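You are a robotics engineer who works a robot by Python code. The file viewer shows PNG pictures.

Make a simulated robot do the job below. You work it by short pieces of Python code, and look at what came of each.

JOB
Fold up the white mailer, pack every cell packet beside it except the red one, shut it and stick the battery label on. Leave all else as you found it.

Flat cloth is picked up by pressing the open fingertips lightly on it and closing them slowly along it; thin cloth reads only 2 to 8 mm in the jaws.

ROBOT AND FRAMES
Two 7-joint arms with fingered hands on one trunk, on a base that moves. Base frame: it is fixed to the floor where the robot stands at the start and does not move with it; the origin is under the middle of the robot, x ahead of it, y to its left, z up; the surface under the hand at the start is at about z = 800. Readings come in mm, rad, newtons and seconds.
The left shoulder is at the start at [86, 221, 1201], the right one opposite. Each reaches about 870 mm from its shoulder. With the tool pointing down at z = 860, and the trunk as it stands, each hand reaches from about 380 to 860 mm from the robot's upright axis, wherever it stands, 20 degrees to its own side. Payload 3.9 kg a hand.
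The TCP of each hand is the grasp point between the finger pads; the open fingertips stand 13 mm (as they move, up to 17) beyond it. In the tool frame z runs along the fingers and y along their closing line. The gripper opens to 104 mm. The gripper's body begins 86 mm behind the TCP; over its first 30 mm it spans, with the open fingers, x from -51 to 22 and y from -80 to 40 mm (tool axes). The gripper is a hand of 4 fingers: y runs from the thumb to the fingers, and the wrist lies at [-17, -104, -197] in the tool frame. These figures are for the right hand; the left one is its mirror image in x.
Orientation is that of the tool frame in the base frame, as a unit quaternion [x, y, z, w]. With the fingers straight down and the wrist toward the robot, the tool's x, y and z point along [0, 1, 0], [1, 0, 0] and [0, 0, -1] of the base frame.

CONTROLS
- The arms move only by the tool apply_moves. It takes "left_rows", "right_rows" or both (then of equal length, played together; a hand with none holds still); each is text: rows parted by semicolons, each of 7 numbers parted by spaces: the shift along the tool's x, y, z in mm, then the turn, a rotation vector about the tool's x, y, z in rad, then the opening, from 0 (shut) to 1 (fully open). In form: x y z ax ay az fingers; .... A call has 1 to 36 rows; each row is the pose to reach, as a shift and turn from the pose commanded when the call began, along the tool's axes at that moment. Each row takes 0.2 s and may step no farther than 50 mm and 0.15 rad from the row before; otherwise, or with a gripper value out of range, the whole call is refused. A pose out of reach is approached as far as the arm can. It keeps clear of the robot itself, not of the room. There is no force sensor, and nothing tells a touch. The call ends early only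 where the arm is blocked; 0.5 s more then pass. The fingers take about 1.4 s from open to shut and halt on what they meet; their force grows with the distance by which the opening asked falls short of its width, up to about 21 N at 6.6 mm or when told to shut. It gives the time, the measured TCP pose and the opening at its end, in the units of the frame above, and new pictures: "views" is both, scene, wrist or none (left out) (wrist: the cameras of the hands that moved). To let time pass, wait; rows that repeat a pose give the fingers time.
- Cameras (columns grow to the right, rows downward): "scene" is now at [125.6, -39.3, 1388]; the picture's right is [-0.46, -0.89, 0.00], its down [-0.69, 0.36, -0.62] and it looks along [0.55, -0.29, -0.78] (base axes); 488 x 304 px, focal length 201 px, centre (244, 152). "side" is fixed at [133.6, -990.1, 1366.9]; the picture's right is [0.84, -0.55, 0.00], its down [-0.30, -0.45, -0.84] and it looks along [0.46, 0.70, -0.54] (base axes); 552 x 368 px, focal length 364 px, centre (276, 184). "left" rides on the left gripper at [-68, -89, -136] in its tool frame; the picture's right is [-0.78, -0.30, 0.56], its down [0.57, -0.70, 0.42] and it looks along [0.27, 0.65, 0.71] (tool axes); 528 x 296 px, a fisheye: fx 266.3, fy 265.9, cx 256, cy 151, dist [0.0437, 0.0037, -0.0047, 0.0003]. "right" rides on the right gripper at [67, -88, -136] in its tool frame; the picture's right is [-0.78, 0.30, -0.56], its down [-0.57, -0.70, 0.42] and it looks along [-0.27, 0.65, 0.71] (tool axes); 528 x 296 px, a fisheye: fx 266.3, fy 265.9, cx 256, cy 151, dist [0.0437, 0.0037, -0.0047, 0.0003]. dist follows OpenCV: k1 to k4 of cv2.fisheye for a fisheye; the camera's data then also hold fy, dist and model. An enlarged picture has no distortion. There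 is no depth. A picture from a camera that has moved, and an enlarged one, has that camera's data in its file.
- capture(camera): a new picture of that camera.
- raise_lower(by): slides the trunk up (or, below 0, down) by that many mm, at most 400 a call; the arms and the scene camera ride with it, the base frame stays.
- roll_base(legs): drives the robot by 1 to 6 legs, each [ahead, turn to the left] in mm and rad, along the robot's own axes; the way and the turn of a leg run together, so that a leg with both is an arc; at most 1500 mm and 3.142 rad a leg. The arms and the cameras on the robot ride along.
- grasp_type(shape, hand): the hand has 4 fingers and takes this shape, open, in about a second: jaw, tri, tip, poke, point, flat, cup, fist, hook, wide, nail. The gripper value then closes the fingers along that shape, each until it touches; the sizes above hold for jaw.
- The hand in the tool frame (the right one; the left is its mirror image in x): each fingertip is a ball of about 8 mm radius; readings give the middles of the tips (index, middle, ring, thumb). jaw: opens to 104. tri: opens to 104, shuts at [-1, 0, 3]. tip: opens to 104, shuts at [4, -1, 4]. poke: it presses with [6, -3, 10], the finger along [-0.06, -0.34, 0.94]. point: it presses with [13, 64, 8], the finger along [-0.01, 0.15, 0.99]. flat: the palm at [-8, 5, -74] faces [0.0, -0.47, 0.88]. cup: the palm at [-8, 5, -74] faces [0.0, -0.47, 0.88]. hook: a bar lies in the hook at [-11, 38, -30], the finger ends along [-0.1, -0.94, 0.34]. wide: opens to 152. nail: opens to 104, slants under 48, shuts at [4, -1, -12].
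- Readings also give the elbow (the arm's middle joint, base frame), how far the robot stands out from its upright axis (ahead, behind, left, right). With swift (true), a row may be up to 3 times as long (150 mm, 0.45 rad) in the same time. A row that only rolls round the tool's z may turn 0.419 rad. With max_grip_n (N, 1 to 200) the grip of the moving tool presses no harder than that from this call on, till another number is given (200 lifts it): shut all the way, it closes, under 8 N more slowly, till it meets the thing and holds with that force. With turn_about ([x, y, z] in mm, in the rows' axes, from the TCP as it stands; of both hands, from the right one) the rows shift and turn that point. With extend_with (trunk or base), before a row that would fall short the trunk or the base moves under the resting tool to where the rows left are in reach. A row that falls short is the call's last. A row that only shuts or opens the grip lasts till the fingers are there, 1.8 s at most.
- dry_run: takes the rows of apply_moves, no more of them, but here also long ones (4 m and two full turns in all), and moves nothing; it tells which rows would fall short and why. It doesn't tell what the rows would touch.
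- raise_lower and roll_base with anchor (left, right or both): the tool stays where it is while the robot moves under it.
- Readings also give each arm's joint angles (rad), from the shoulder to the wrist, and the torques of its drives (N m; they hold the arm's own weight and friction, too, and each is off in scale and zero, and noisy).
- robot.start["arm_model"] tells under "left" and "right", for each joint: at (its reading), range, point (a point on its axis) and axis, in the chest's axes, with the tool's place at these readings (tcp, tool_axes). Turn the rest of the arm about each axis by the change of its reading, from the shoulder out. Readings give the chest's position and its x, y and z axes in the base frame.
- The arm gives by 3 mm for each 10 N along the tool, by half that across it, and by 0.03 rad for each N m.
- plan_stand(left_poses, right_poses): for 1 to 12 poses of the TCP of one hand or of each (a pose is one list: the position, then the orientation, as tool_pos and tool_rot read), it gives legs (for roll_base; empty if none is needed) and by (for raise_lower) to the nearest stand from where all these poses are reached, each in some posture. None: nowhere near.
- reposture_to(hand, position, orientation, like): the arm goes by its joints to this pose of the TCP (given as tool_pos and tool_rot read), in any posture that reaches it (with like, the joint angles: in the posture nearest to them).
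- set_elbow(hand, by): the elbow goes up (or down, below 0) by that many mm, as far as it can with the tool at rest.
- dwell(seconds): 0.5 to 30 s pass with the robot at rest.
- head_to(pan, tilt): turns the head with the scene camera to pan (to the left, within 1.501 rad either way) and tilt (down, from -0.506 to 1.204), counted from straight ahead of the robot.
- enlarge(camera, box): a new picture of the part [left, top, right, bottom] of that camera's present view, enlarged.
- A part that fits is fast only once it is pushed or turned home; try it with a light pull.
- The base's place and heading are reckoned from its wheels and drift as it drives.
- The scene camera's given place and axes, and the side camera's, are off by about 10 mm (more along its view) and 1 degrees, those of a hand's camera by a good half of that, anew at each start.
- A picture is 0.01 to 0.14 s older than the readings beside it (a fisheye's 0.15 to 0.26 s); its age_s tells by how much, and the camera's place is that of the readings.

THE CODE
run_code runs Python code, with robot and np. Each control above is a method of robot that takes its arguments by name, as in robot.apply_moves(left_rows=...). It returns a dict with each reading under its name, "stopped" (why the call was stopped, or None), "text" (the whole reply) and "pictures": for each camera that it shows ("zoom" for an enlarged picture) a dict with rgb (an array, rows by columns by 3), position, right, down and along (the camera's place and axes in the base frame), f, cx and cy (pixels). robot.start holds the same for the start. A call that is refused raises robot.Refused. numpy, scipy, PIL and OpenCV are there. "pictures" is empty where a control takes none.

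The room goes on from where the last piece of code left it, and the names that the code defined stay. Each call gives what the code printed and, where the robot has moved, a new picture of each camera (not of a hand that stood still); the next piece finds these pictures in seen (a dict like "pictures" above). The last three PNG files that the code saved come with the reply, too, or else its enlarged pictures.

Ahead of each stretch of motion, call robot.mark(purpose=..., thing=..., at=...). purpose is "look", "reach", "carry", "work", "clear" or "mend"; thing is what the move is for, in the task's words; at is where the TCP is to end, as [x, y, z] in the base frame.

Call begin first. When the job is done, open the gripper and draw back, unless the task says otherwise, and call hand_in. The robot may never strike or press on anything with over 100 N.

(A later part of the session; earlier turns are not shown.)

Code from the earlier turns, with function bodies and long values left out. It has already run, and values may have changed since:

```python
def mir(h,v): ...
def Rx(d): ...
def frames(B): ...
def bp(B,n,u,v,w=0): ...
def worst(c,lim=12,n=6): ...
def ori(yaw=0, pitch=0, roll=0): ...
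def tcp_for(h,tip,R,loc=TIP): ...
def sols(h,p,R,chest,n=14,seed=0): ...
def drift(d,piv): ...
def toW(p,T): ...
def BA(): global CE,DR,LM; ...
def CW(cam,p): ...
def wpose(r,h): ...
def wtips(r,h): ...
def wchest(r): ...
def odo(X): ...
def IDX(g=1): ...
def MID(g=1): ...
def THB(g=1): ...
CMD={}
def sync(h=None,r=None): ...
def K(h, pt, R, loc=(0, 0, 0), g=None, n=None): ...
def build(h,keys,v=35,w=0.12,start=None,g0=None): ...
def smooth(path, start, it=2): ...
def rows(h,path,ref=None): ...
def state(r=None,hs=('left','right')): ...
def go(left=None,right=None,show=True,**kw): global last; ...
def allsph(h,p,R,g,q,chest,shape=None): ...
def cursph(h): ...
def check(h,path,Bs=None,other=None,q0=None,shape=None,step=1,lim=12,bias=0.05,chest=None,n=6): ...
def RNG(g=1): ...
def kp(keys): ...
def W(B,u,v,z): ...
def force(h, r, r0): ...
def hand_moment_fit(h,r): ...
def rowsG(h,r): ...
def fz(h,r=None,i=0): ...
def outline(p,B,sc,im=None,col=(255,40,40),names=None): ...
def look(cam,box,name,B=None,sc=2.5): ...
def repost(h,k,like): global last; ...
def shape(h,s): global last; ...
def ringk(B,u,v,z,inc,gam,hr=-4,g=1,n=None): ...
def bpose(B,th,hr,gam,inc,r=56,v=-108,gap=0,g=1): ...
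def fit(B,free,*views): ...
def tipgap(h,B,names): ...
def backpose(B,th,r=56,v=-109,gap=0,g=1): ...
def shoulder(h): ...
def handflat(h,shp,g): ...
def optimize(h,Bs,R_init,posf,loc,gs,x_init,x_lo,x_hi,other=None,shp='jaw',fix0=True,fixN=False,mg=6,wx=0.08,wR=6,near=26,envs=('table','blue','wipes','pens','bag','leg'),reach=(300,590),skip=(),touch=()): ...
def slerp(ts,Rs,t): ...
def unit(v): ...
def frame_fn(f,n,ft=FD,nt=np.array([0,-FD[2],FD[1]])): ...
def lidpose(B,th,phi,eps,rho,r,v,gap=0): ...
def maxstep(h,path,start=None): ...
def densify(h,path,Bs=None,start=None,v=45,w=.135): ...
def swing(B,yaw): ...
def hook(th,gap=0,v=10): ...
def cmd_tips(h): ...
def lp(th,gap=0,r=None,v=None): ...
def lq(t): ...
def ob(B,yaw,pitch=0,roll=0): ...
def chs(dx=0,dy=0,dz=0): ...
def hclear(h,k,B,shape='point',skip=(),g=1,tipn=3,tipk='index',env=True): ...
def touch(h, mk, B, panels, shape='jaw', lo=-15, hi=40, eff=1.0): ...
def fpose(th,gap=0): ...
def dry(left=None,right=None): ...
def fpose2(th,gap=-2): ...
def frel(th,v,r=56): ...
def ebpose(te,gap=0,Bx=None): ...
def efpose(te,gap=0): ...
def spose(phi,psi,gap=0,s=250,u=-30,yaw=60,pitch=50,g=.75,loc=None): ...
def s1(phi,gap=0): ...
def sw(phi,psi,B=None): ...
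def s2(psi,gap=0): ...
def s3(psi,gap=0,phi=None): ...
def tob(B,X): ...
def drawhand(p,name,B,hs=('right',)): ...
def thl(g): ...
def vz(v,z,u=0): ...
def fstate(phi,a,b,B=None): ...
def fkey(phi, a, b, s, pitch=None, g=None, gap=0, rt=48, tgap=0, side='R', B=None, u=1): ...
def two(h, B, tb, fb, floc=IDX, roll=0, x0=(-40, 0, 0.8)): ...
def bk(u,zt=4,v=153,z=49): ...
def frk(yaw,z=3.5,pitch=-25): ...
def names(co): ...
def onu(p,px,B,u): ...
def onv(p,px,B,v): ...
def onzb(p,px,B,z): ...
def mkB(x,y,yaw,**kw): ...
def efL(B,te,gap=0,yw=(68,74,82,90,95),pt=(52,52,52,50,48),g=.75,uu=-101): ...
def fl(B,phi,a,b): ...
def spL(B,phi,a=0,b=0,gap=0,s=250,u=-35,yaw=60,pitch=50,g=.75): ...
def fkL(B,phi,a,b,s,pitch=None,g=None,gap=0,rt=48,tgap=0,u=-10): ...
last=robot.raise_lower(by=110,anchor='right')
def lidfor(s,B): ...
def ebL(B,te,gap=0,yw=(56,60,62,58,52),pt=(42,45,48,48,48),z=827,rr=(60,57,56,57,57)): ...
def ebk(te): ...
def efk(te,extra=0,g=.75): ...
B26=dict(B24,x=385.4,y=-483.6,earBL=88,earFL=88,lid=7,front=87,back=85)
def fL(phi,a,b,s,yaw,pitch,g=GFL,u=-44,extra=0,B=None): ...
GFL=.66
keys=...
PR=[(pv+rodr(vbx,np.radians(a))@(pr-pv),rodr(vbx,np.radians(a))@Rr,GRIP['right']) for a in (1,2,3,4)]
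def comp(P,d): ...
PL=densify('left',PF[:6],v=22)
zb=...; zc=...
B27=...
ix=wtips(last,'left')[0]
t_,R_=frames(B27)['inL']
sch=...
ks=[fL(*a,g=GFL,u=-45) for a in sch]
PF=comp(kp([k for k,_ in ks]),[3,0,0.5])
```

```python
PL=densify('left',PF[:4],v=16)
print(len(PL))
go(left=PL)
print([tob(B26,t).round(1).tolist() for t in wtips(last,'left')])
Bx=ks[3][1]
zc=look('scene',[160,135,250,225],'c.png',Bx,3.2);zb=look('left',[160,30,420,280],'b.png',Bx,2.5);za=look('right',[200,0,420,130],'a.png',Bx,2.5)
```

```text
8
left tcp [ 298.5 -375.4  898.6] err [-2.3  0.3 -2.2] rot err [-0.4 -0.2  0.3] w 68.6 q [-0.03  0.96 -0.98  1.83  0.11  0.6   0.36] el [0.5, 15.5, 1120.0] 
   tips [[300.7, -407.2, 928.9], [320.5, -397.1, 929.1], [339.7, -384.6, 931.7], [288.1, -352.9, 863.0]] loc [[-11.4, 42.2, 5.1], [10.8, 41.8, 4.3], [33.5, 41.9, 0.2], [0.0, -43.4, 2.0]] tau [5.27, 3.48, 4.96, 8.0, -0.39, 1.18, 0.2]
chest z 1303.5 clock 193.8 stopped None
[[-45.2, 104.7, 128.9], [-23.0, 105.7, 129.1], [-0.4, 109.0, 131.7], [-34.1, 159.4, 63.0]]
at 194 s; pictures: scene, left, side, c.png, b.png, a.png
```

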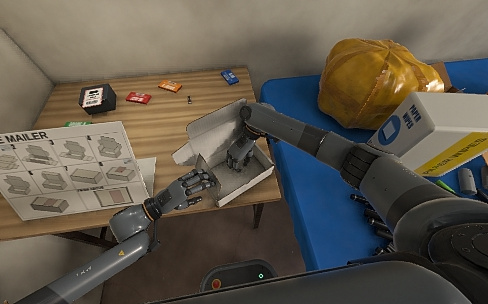

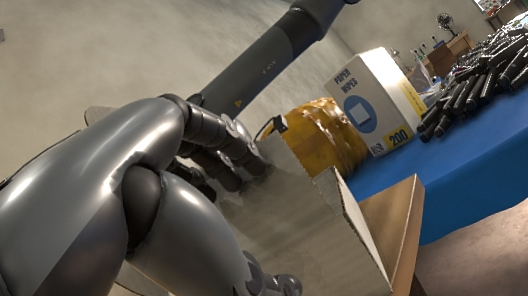

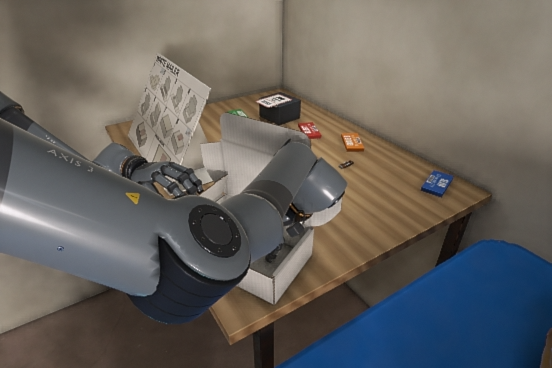

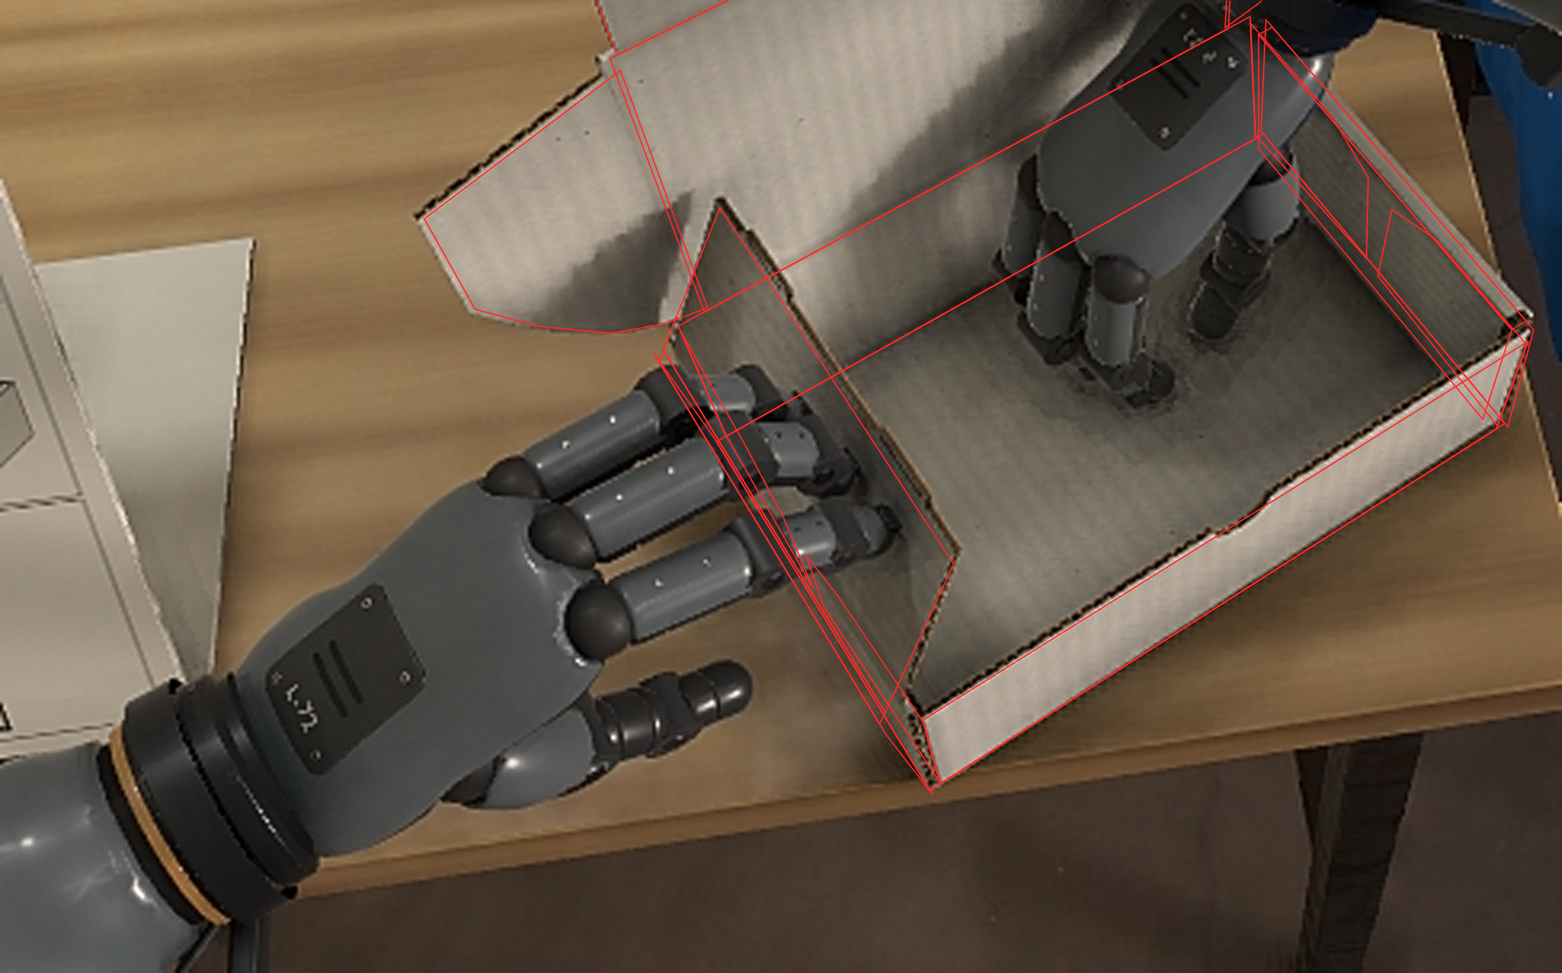

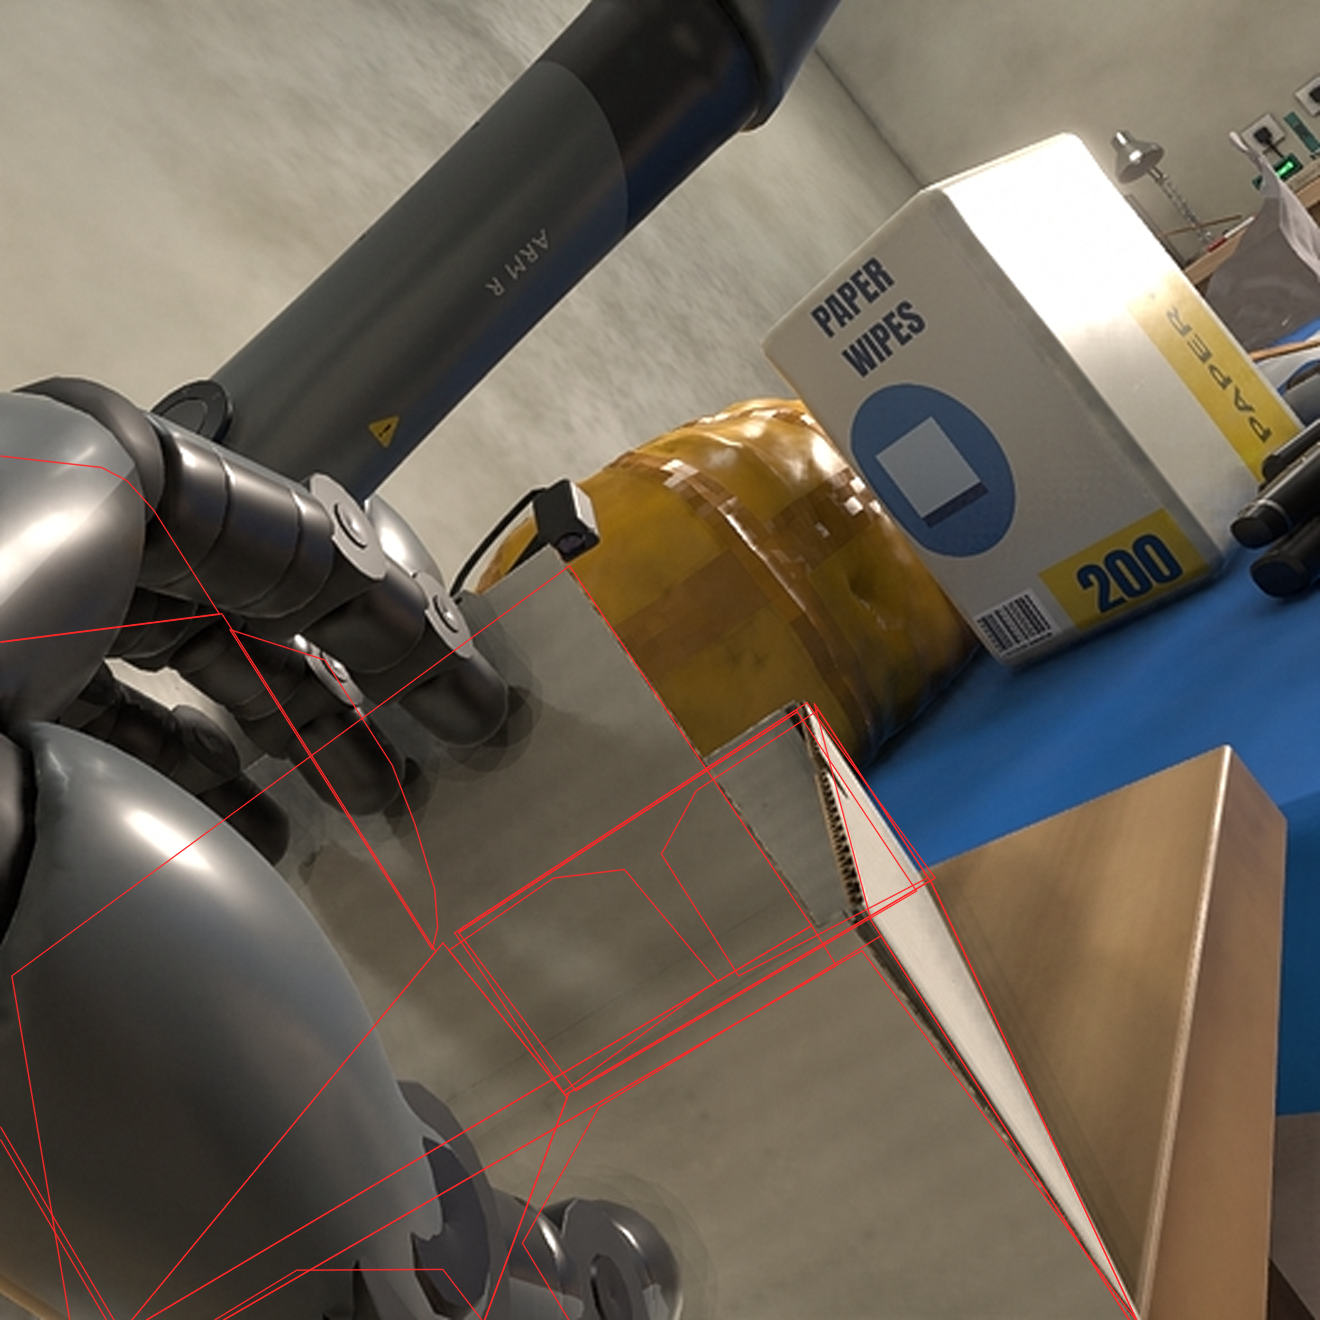

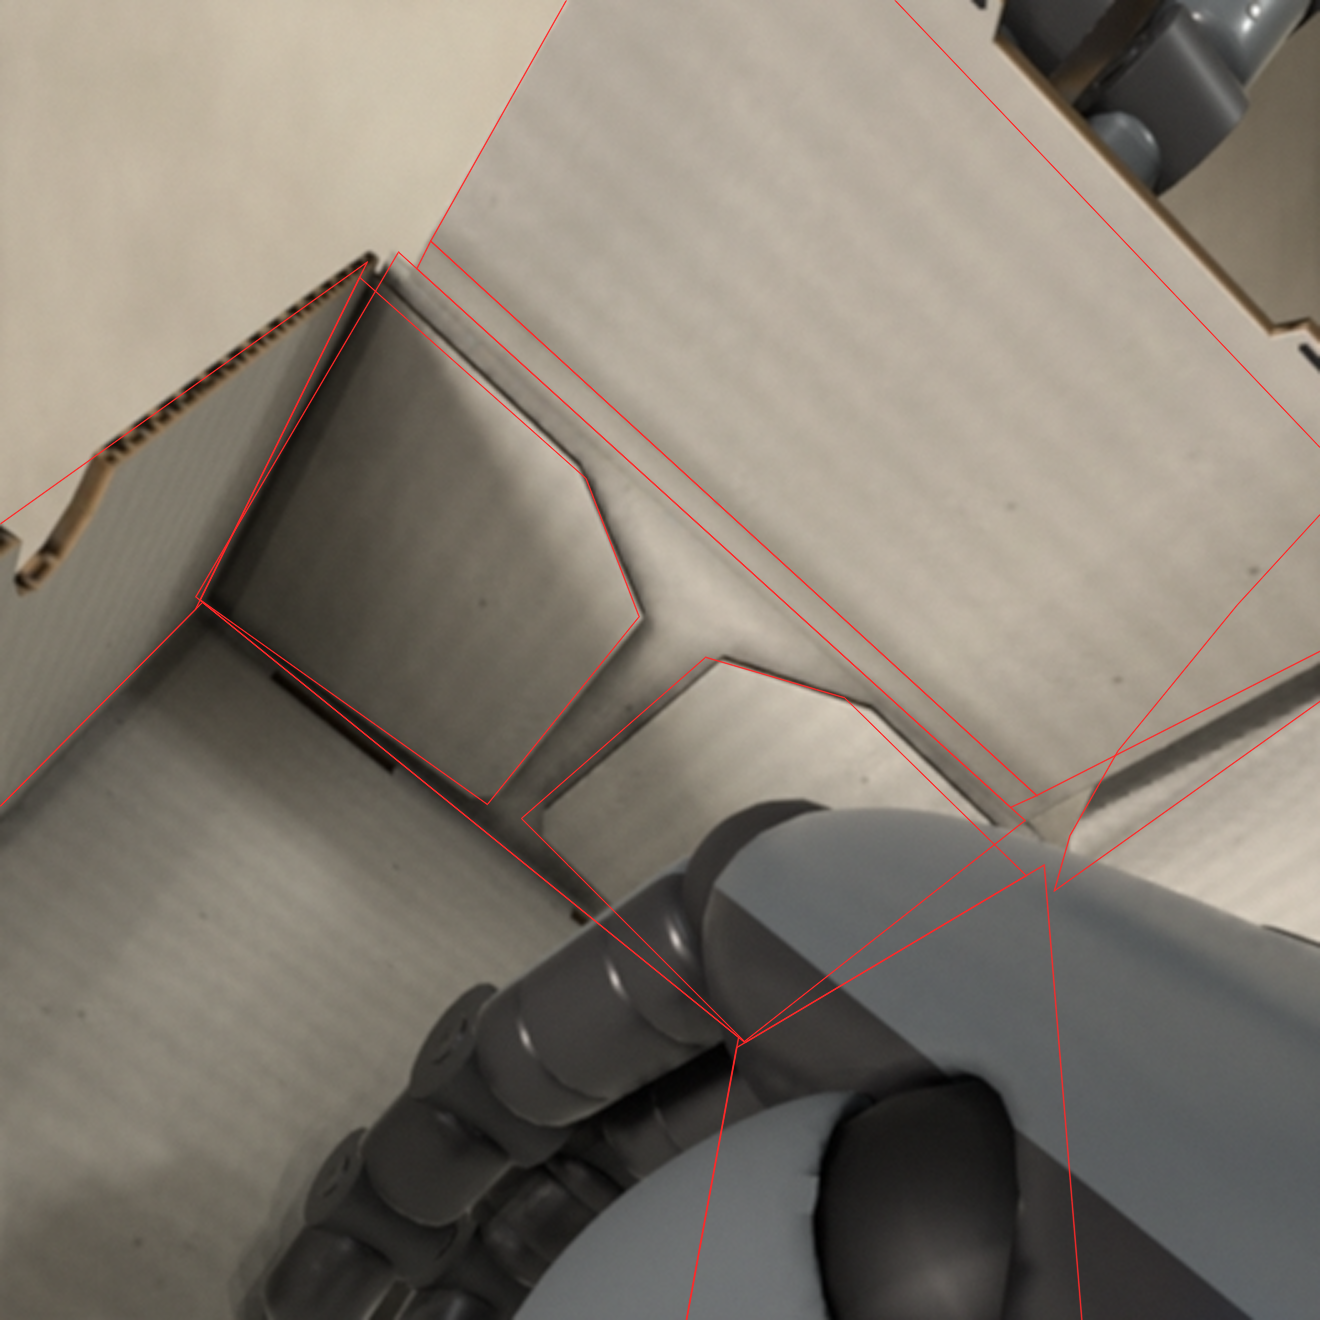

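```python
B28=dict(B26,earBL=90,earFL=90,back=84.5)
sch=[(90,40,0,251,90,51,.66),(90,54,0,250,90,48,.66),(90,68,0,249,90,44,.66),(90,82,0,248,90,38,.66),(90,95,0,247,90,31,.65),(90,103,5,246,90,24,.6),(90,107,14,245,90,16,.53),(90,107,26,244,90,9,.44),(90,103,42,243,90,3,.34)]
ks=[fL(*a[:6],g=a[6],u=-45,B=B28) for a in sch]
for a,(k,Bx) in zip(sch,ks): print(a,tob(B28,k['p']+k['R']@mir('left',IDX(a[6]))).round(),tob(B28,k['p']+k['R']@mir('left',THB(a[6]))).round())
PF=comp(kp([k for k,_ in ks]),[2.5,0,1])
print(maxstep('left',PF))
check('left',PF,[B for _,B in ks],cursph('right'),lim=20,n=8)
dry(left=PF)
```

```text
(90, 40, 0, 251, 90, 51, 0.66) [-45.  86. 126.] [-35. 141.  61.]
(90, 54, 0, 250, 90, 48, 0.66) [-45.  75. 116.] [-35. 133.  54.]
(90, 68, 0, 249, 90, 44, 0.66) [-45.  67. 103.] [-35. 129.  46.]
(90, 82, 0, 248, 90, 38, 0.66) [-45.  62.  90.] [-35. 129.  39.]
(90, 95, 0, 247, 90, 31, 0.65) [-45.  60.  77.] [-35. 133.  35.]
(90, 103, 5, 246, 90, 24, 0.6) [-45.  62.  64.] [-35. 134.  34.]
(90, 107, 14, 245, 90, 16, 0.53) [-45.  66.  53.] [-35. 134.  35.]
(90, 107, 26, 244, 90, 9, 0.44) [-45.  50.  66.] [-36. 112.  58.]
(90, 103, 42, 243, 90, 3, 0.34) [-45.  53.  55.] [-36. 105.  54.]
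(26.6, 0.14)
0 [ 309. -394.  896.] [ 0.   0.9 -1.   1.8  0.1  0.5  0.4]  index/inL:-1 mid/inL:-1 ring/inL:3 thumb/outL:10 thumb/brL:13 thumb/earFL:14 thumb/inL:19
1 [ 312. -402.  888.] [ 0.   0.9 -1.   1.8  0.1  0.5  0.4]  index/inL:-1 mid/inL:-1 thumb/outL:3 ring/inL:3 thumb/earFL:6 thumb/brL:12 thumb/inL:17
2 [ 315. -408.  878.] [ 0.1  0.9 -1.1  1.8  0.1  0.4  0.4]  thumb/outL:-1 mid/inL:-1 index/inL:-1 thumb/earFL:2 ring/inL:3 thumb/brL:16
3 [ 316. -410.  868.] [ 0.1  0.9 -1.1  1.8  0.1  0.3  0.5]  thumb/outL:-1 index/inL:-0 mid/inL:-0 ring/inL:3 thumb/earFL:3
4 [ 316. -409.  859.] [ 0.2  1.  -1.2  1.9  0.   0.1  0.5]  index/inL:-0 mid/inL:-0 thumb/outL:3 ring/inL:3 thumb/earFL:7
5 [ 315. -409.  853.] [ 0.3  1.  -1.3  1.9  0.  -0.   0.6]  index/inL:0 mid/inL:0 ring/inL:3 thumb/outL:4 thumb/earFL:8
6 [ 314. -407.  848.] [ 0.5  1.  -1.4  2.   0.1 -0.2  0.7]  index/inL:0 mid/inL:0 ring/inL:3 thumb/outL:5 thumb/earFL:8 thumb/brL:19
7 [ 321. -425.  866.] [ 0.8  1.  -1.6  2.   0.3 -0.4  0.7]  thumb/earFL:-10 thumb/brL:-10 thumb/outL:-10 thumb/inL:-5
8 [ 322. -427.  858.] [ 0.9  1.  -1.7  2.   0.4 -0.5  0.7]  thumb/inL:-10 thumb/brL:-9 thumb/outL:-8 thumb/earFL:-7
dry: every row is in reach
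at 194 s; pictures: scene, side
```

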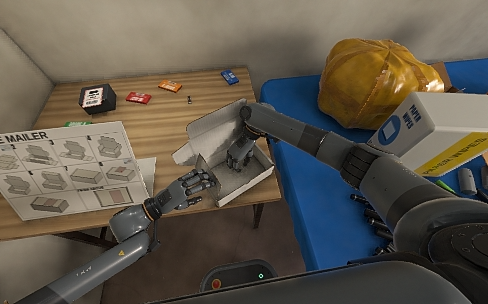

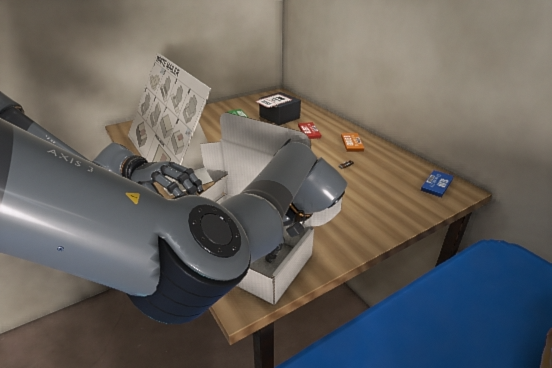

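```python
def fL2(phi,a,b,s,pitch,g,u=-45,gap=0):
    Bx=fl(B28,phi,a,b);return K('left',bp(Bx,'inL',u,s,-(9+gap)),ob(B28,-90,pitch),IDX(g),g=g,n=1),Bx
sch=[(90,40,0,251,51,.66),(90,54,0,250,47,.66),(90,68,0,249,42,.66),(90,82,0,248,36,.66),(90,95,0,247,31,.64),(90,103,5,246,24,.58),(90,107,14,245,17,.5),(90,107,26,244,11,.41),(90,103,42,243,5,.31),(90,97,60,242,2,.22)]
ks=[fL2(*a) for a in sch]
for a,(k,Bx) in zip(sch,ks): print(a,tob(B28,k['p']+k['R']@mir('left',IDX(a[5]))).round(),tob(B28,k['p']+k['R']@mir('left',THB(a[5]))).round(),tob(B28,k['p']).round())
PF=comp(kp([k for k,_ in ks]),[2.5,0,1])
PL=densify('left',PF[:5],v=14)
print(len(PL),maxstep('left',PL))
if dry(left=PL+PF[5:]):
    go(left=PL)
    print([tob(B26,t).round(1).tolist() for t in wtips(last,'left')])
    Bx=ks[4][1]
    zc=look('scene',[160,135,250,225],'c.png',Bx,3.2);za=look('right',[200,0,420,130],'a.png',Bx,2.5)
```

```text
(90, 40, 0, 251, 51, 0.66) [-45.  86. 126.] [-35. 140.  61.] [-35. 115.  95.]
(90, 54, 0, 250, 47, 0.66) [-45.  75. 116.] [-35. 134.  55.] [-35. 106.  87.]
(90, 68, 0, 249, 42, 0.66) [-45.  67. 103.] [-35. 131.  48.] [-35. 100.  78.]
(90, 82, 0, 248, 36, 0.66) [-45.  62.  90.] [-35. 131.  42.] [-35.  98.  68.]
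(90, 95, 0, 247, 31, 0.64) [-45.  60.  77.] [-35. 132.  36.] [-35.  97.  59.]
(90, 103, 5, 246, 24, 0.58) [-45.  62.  64.] [-35. 132.  35.] [-35.  98.  52.]
(90, 107, 14, 245, 17, 0.5) [-45.  65.  53.] [-36. 131.  35.] [-36.  99.  47.]
(90, 107, 26, 244, 11, 0.41) [-45.  71.  44.] [-36. 129.  35.] [-36. 100.  42.]
(90, 103, 42, 243, 5, 0.31) [-45.  78.  38.] [-36. 126.  35.] [-36. 102.  39.]
(90, 97, 60, 242, 2, 0.22) [-45.  86.  33.] [-37. 125.  33.] [-37. 105.  36.]
6 (12.0, 0.105)
dry: every row is in reach
left tcp [ 313.7 -409.5  860.1] err [-2.1  0.2  0.5] rot err [-0.3 -0.1  0.4] w 69.9 q [ 0.19  0.96 -1.16  1.89  0.05  0.11  0.51] el [54.0, 12.0, 1122.2] 
   tips [[319.5, -448.1, 878.1], [340.2, -440.0, 878.6], [359.3, -427.9, 881.7], [298.3, -379.0, 835.7]] loc [[-11.1, 41.3, 4.1], [11.1, 42.8, 4.4], [33.5, 41.9, 0.2], [-1.1, -41.9, 3.1]] tau [7.34, 3.97, 4.79, 6.32, -0.31, 0.5, 0.27]
chest z 1303.5 clock 195.5 stopped None
[[-45.2, 59.7, 78.1], [-23.0, 58.4, 78.6], [-0.6, 61.5, 81.7], [-35.7, 131.3, 35.7]]
at 195 s; pictures: scene, left, side, c.png, a.png
```

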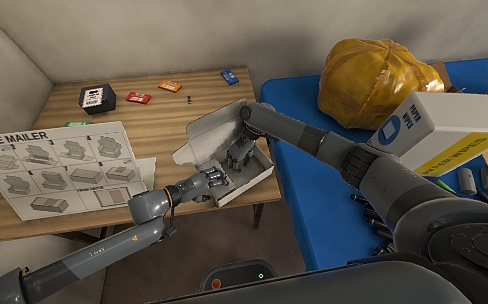

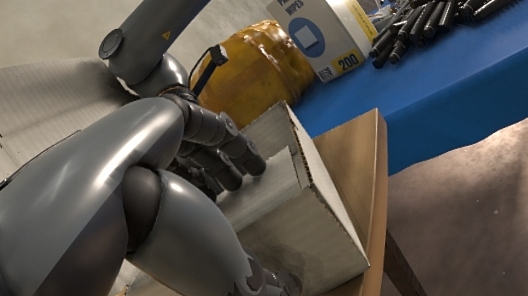

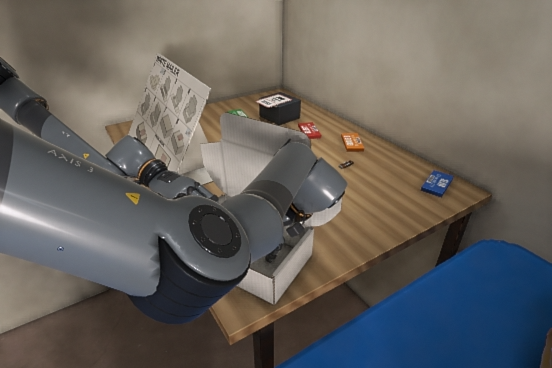

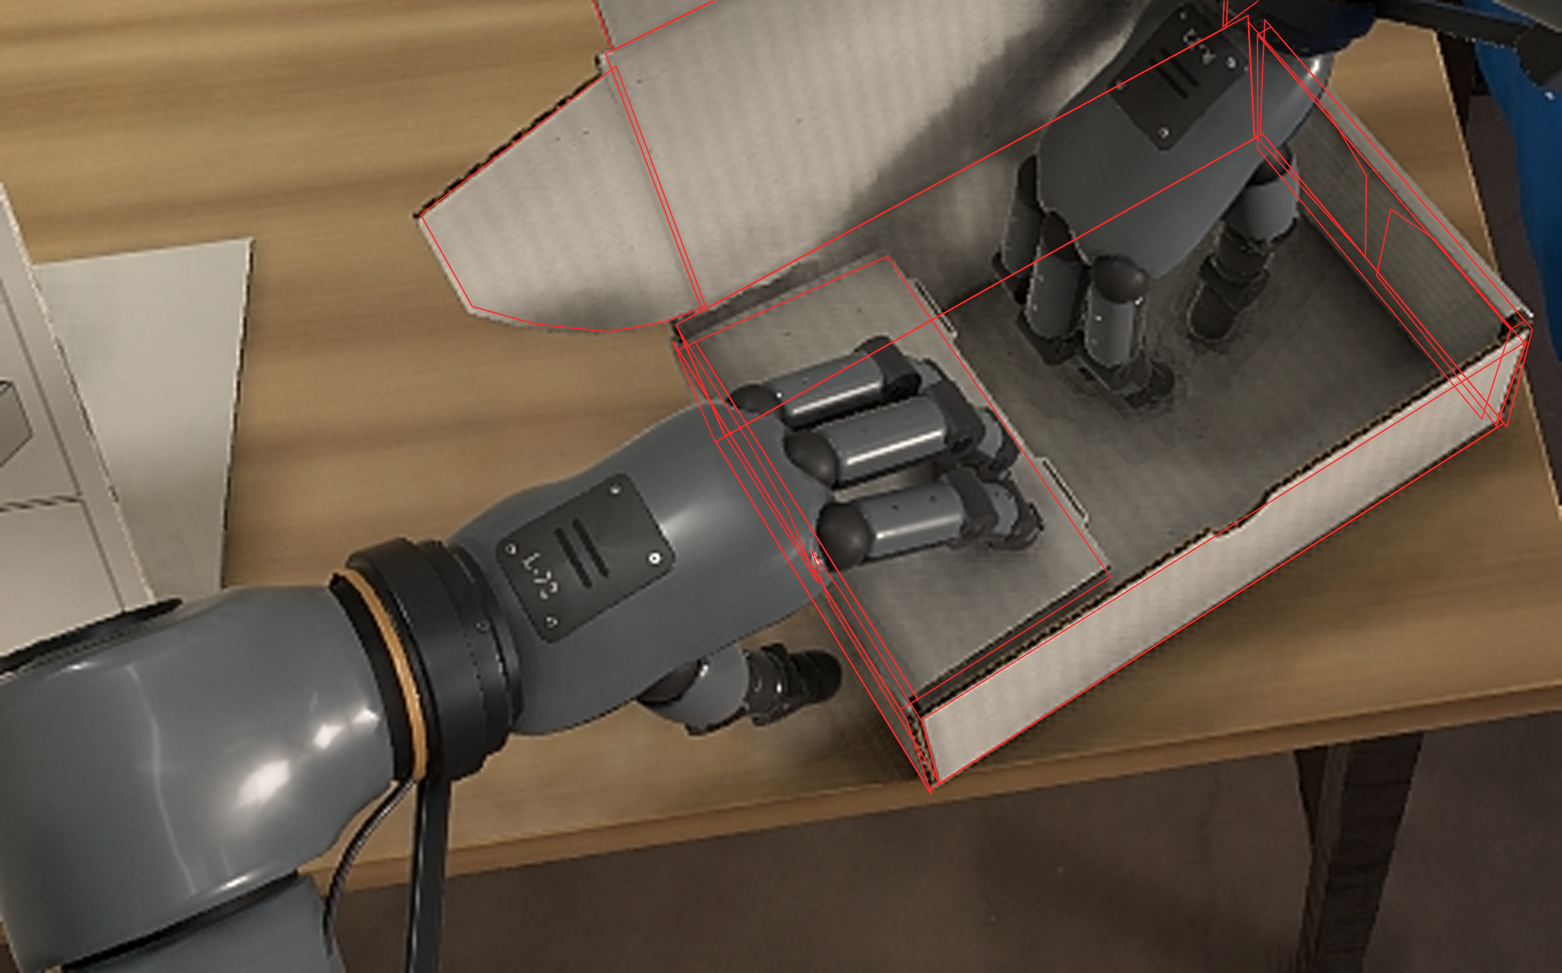

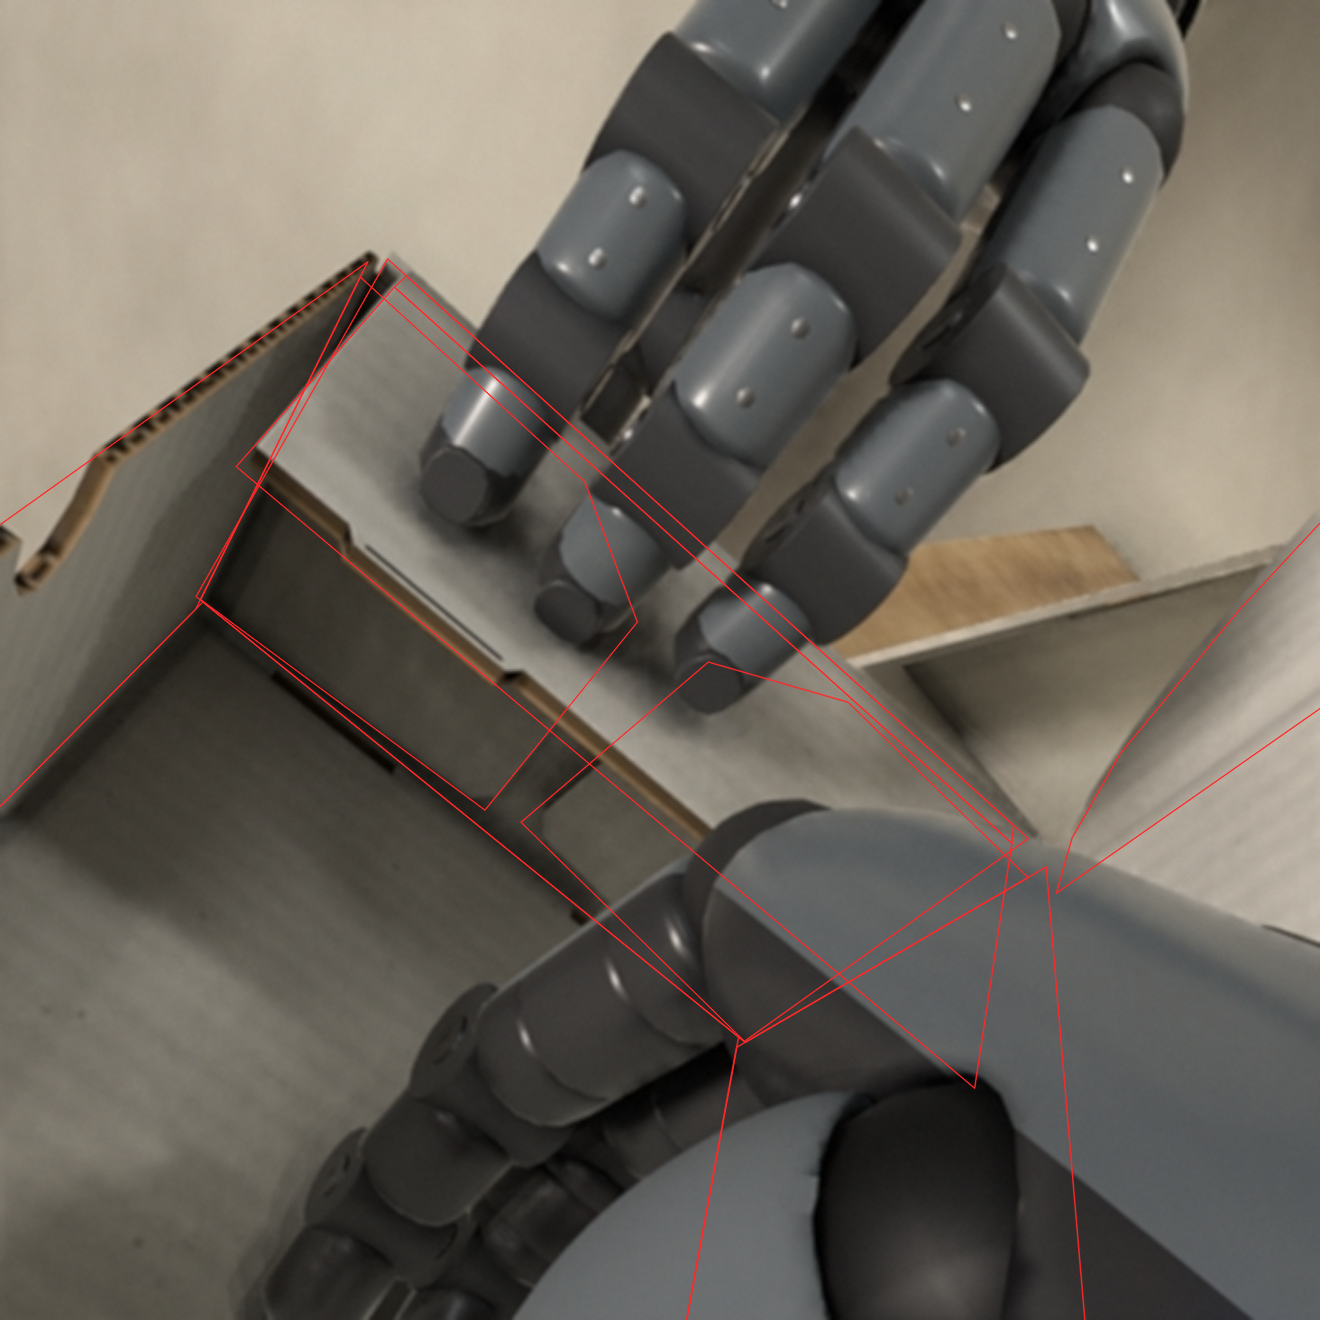

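```python
PL=densify('left',PF[5:],v=14,w=.07)
print(len(PL),maxstep('left',PL))
if dry(left=PL):
    go(left=PL)
    print([tob(B26,t).round(1).tolist() for t in wtips(last,'left')])
    Bx=ks[-1][1]
    zc=look('scene',[160,135,250,225],'c.png',Bx,3.2);za=look('right',[200,0,420,130],'a.png',Bx,2.5)
```

```text
9 (4.8, 0.061)
dry: every row is in reach
left tcp [ 309.7 -405.   835.9] err [-0.8 -1.8 -0.6] rot err [-0.5 -0.   0.2] w 37.1 q [ 0.76  0.99 -1.62  2.02  0.36 -0.44  0.62] el [170.5, -3.4, 1185.9] 
   tips [[312.2, -432.0, 833.2], [331.2, -424.8, 834.1], [352.0, -420.1, 836.7], [299.8, -384.0, 833.3]] loc [[-9.0, 25.4, 3.8], [11.3, 26.9, 2.9], [32.1, 31.5, 0.4], [-0.1, -23.3, 1.6]] tau [10.13, 2.91, 5.35, 4.98, -0.52, 0.25, 0.15]
chest z 1303.5 clock 197.8 stopped None
[[-45.1, 77.4, 33.2], [-24.8, 76.0, 34.1], [-3.9, 71.6, 36.7], [-36.3, 126.2, 33.3]]
at 199 s; pictures: scene, left, side, c.png, a.png
```

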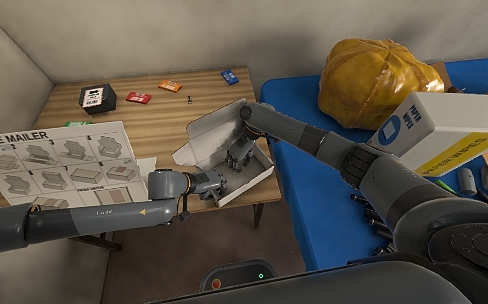

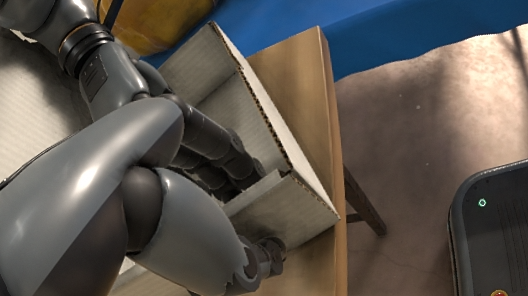

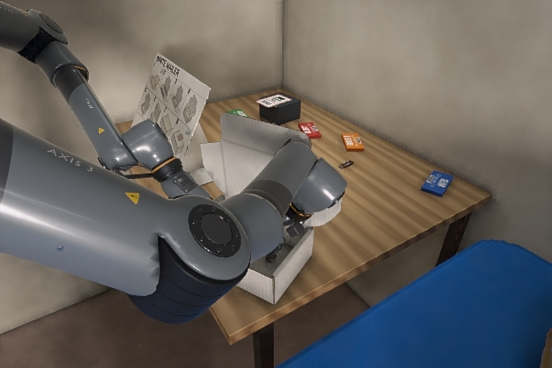

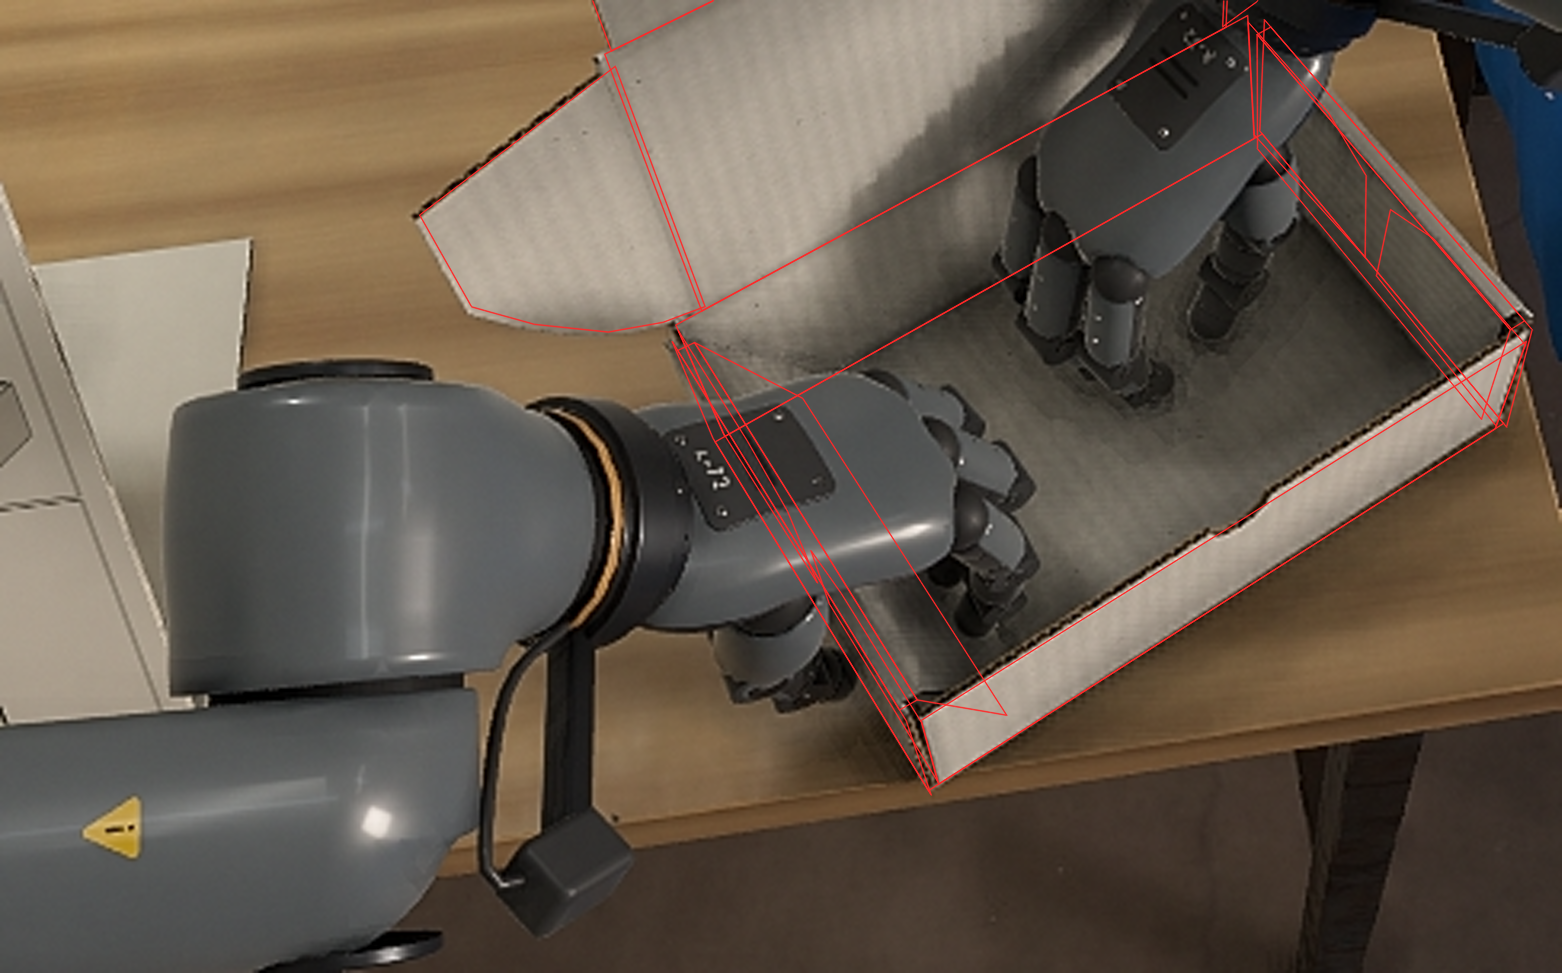

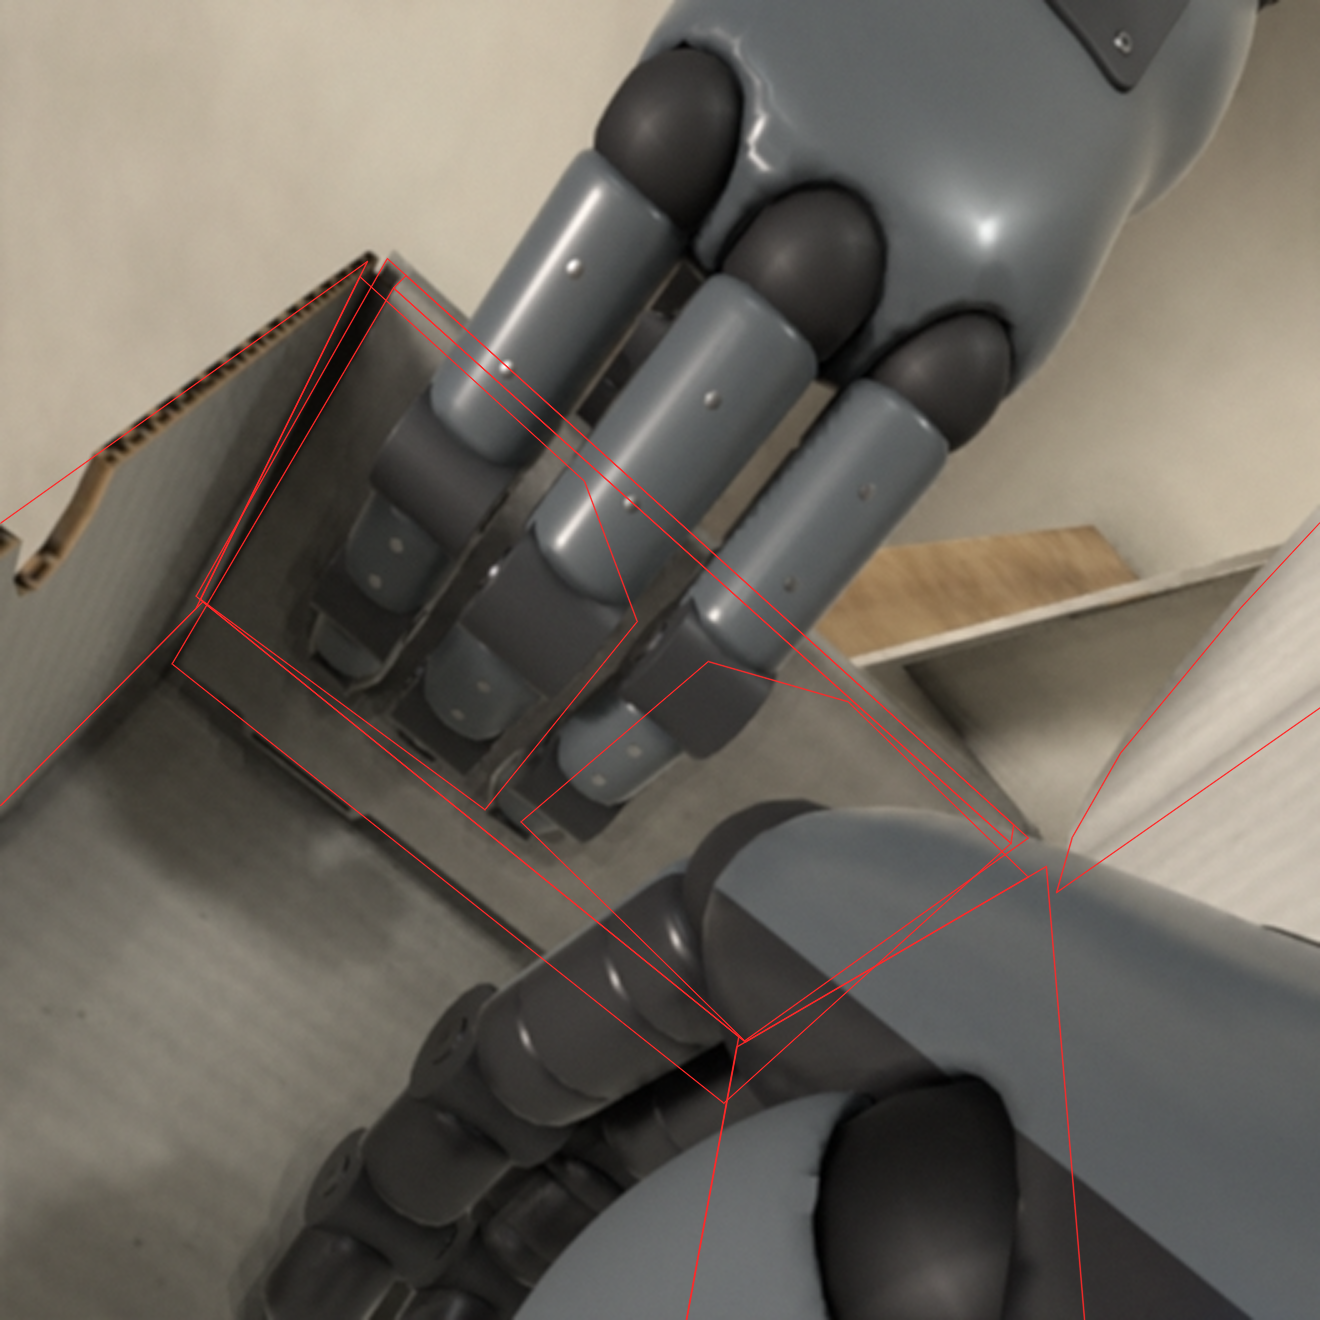

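```python
def pk(v,z,pitch,g,n,u=-36.5): return K('left',W(B28,u,v,z)+[1.5,0.5,.5],ob(B28,-90,pitch),g=g,n=n)
keys=[pk(109,36,3,.08,2),pk(112,36,5,0,2),pk(115,37,14,0,3),pk(117,39,22,0,3)]
PL=build('left',keys)
check('left',PL,dict(B28,outL=90,brL=80,inL=95),cursph('right'),lim=15,step=3)
if dry(left=PL):
    go(left=PL)
    print([tob(B26,t).round(1).tolist() for t in wtips(last,'left')])
    za=look('right',[200,0,420,130],'a.png',None,2.5);zb=look('right',[225,35,305,95],'b.png',None,2.5)
```

```text
0 [ 309. -401.  837.] [ 0.7  1.  -1.6  2.   0.4 -0.4  0.6]  thumb/outL:-6 thumb/earFL:-2 thumb/inL:3 index/inL:8 mid/inL:8 ring/inL:9
3 [ 307. -396.  836.] [ 0.7  1.  -1.5  2.   0.4 -0.4  0.5]  thumb/outL:-9 thumb/earFL:-5 mid/inL:-4 ring/inL:-4 index/inL:-4 thumb/inL:1
6 [ 306. -394.  838.] [ 0.5  1.  -1.4  2.   0.2 -0.2  0.5]  ring/inL:-7 index/inL:-7 mid/inL:-7 thumb/outL:-6 thumb/earFL:-2 ring/earFL:-2
9 [ 305. -392.  840.] [ 0.3  1.  -1.3  1.9  0.2 -0.   0.5]  ring/inL:-9 mid/inL:-8 index/inL:-8 thumb/outL:-5 ring/earFL:-5 mid/earFL:-3
dry: every row is in reach
left tcp [ 304.9 -393.   836.8] err [-0.1 -1.1 -2.7] rot err [0.3 0.1 0.2] w 9.7 q [ 0.3   1.02 -1.28  1.92  0.06 -0.03  0.57] el [78.0, 20.0, 1142.6] 
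   tips [[303.1, -407.9, 837.5], [320.8, -399.6, 838.6], [339.4, -392.9, 842.2], [301.9, -385.7, 832.2]] loc [[-7.9, 12.1, 4.0], [11.7, 12.4, 3.0], [31.4, 15.3, 0.3], [0.3, -9.1, 1.3]] tau [9.39, 3.48, 6.61, 9.4, -0.81, 1.96, 0.31]
chest z 1303.7 clock 201.6 stopped None
[[-43.3, 103.1, 37.5], [-23.7, 103.2, 38.6], [-4.0, 101.6, 42.2], [-35.2, 123.8, 32.2]]
at 202 s; pictures: scene, left, side, a.png, b.png
```

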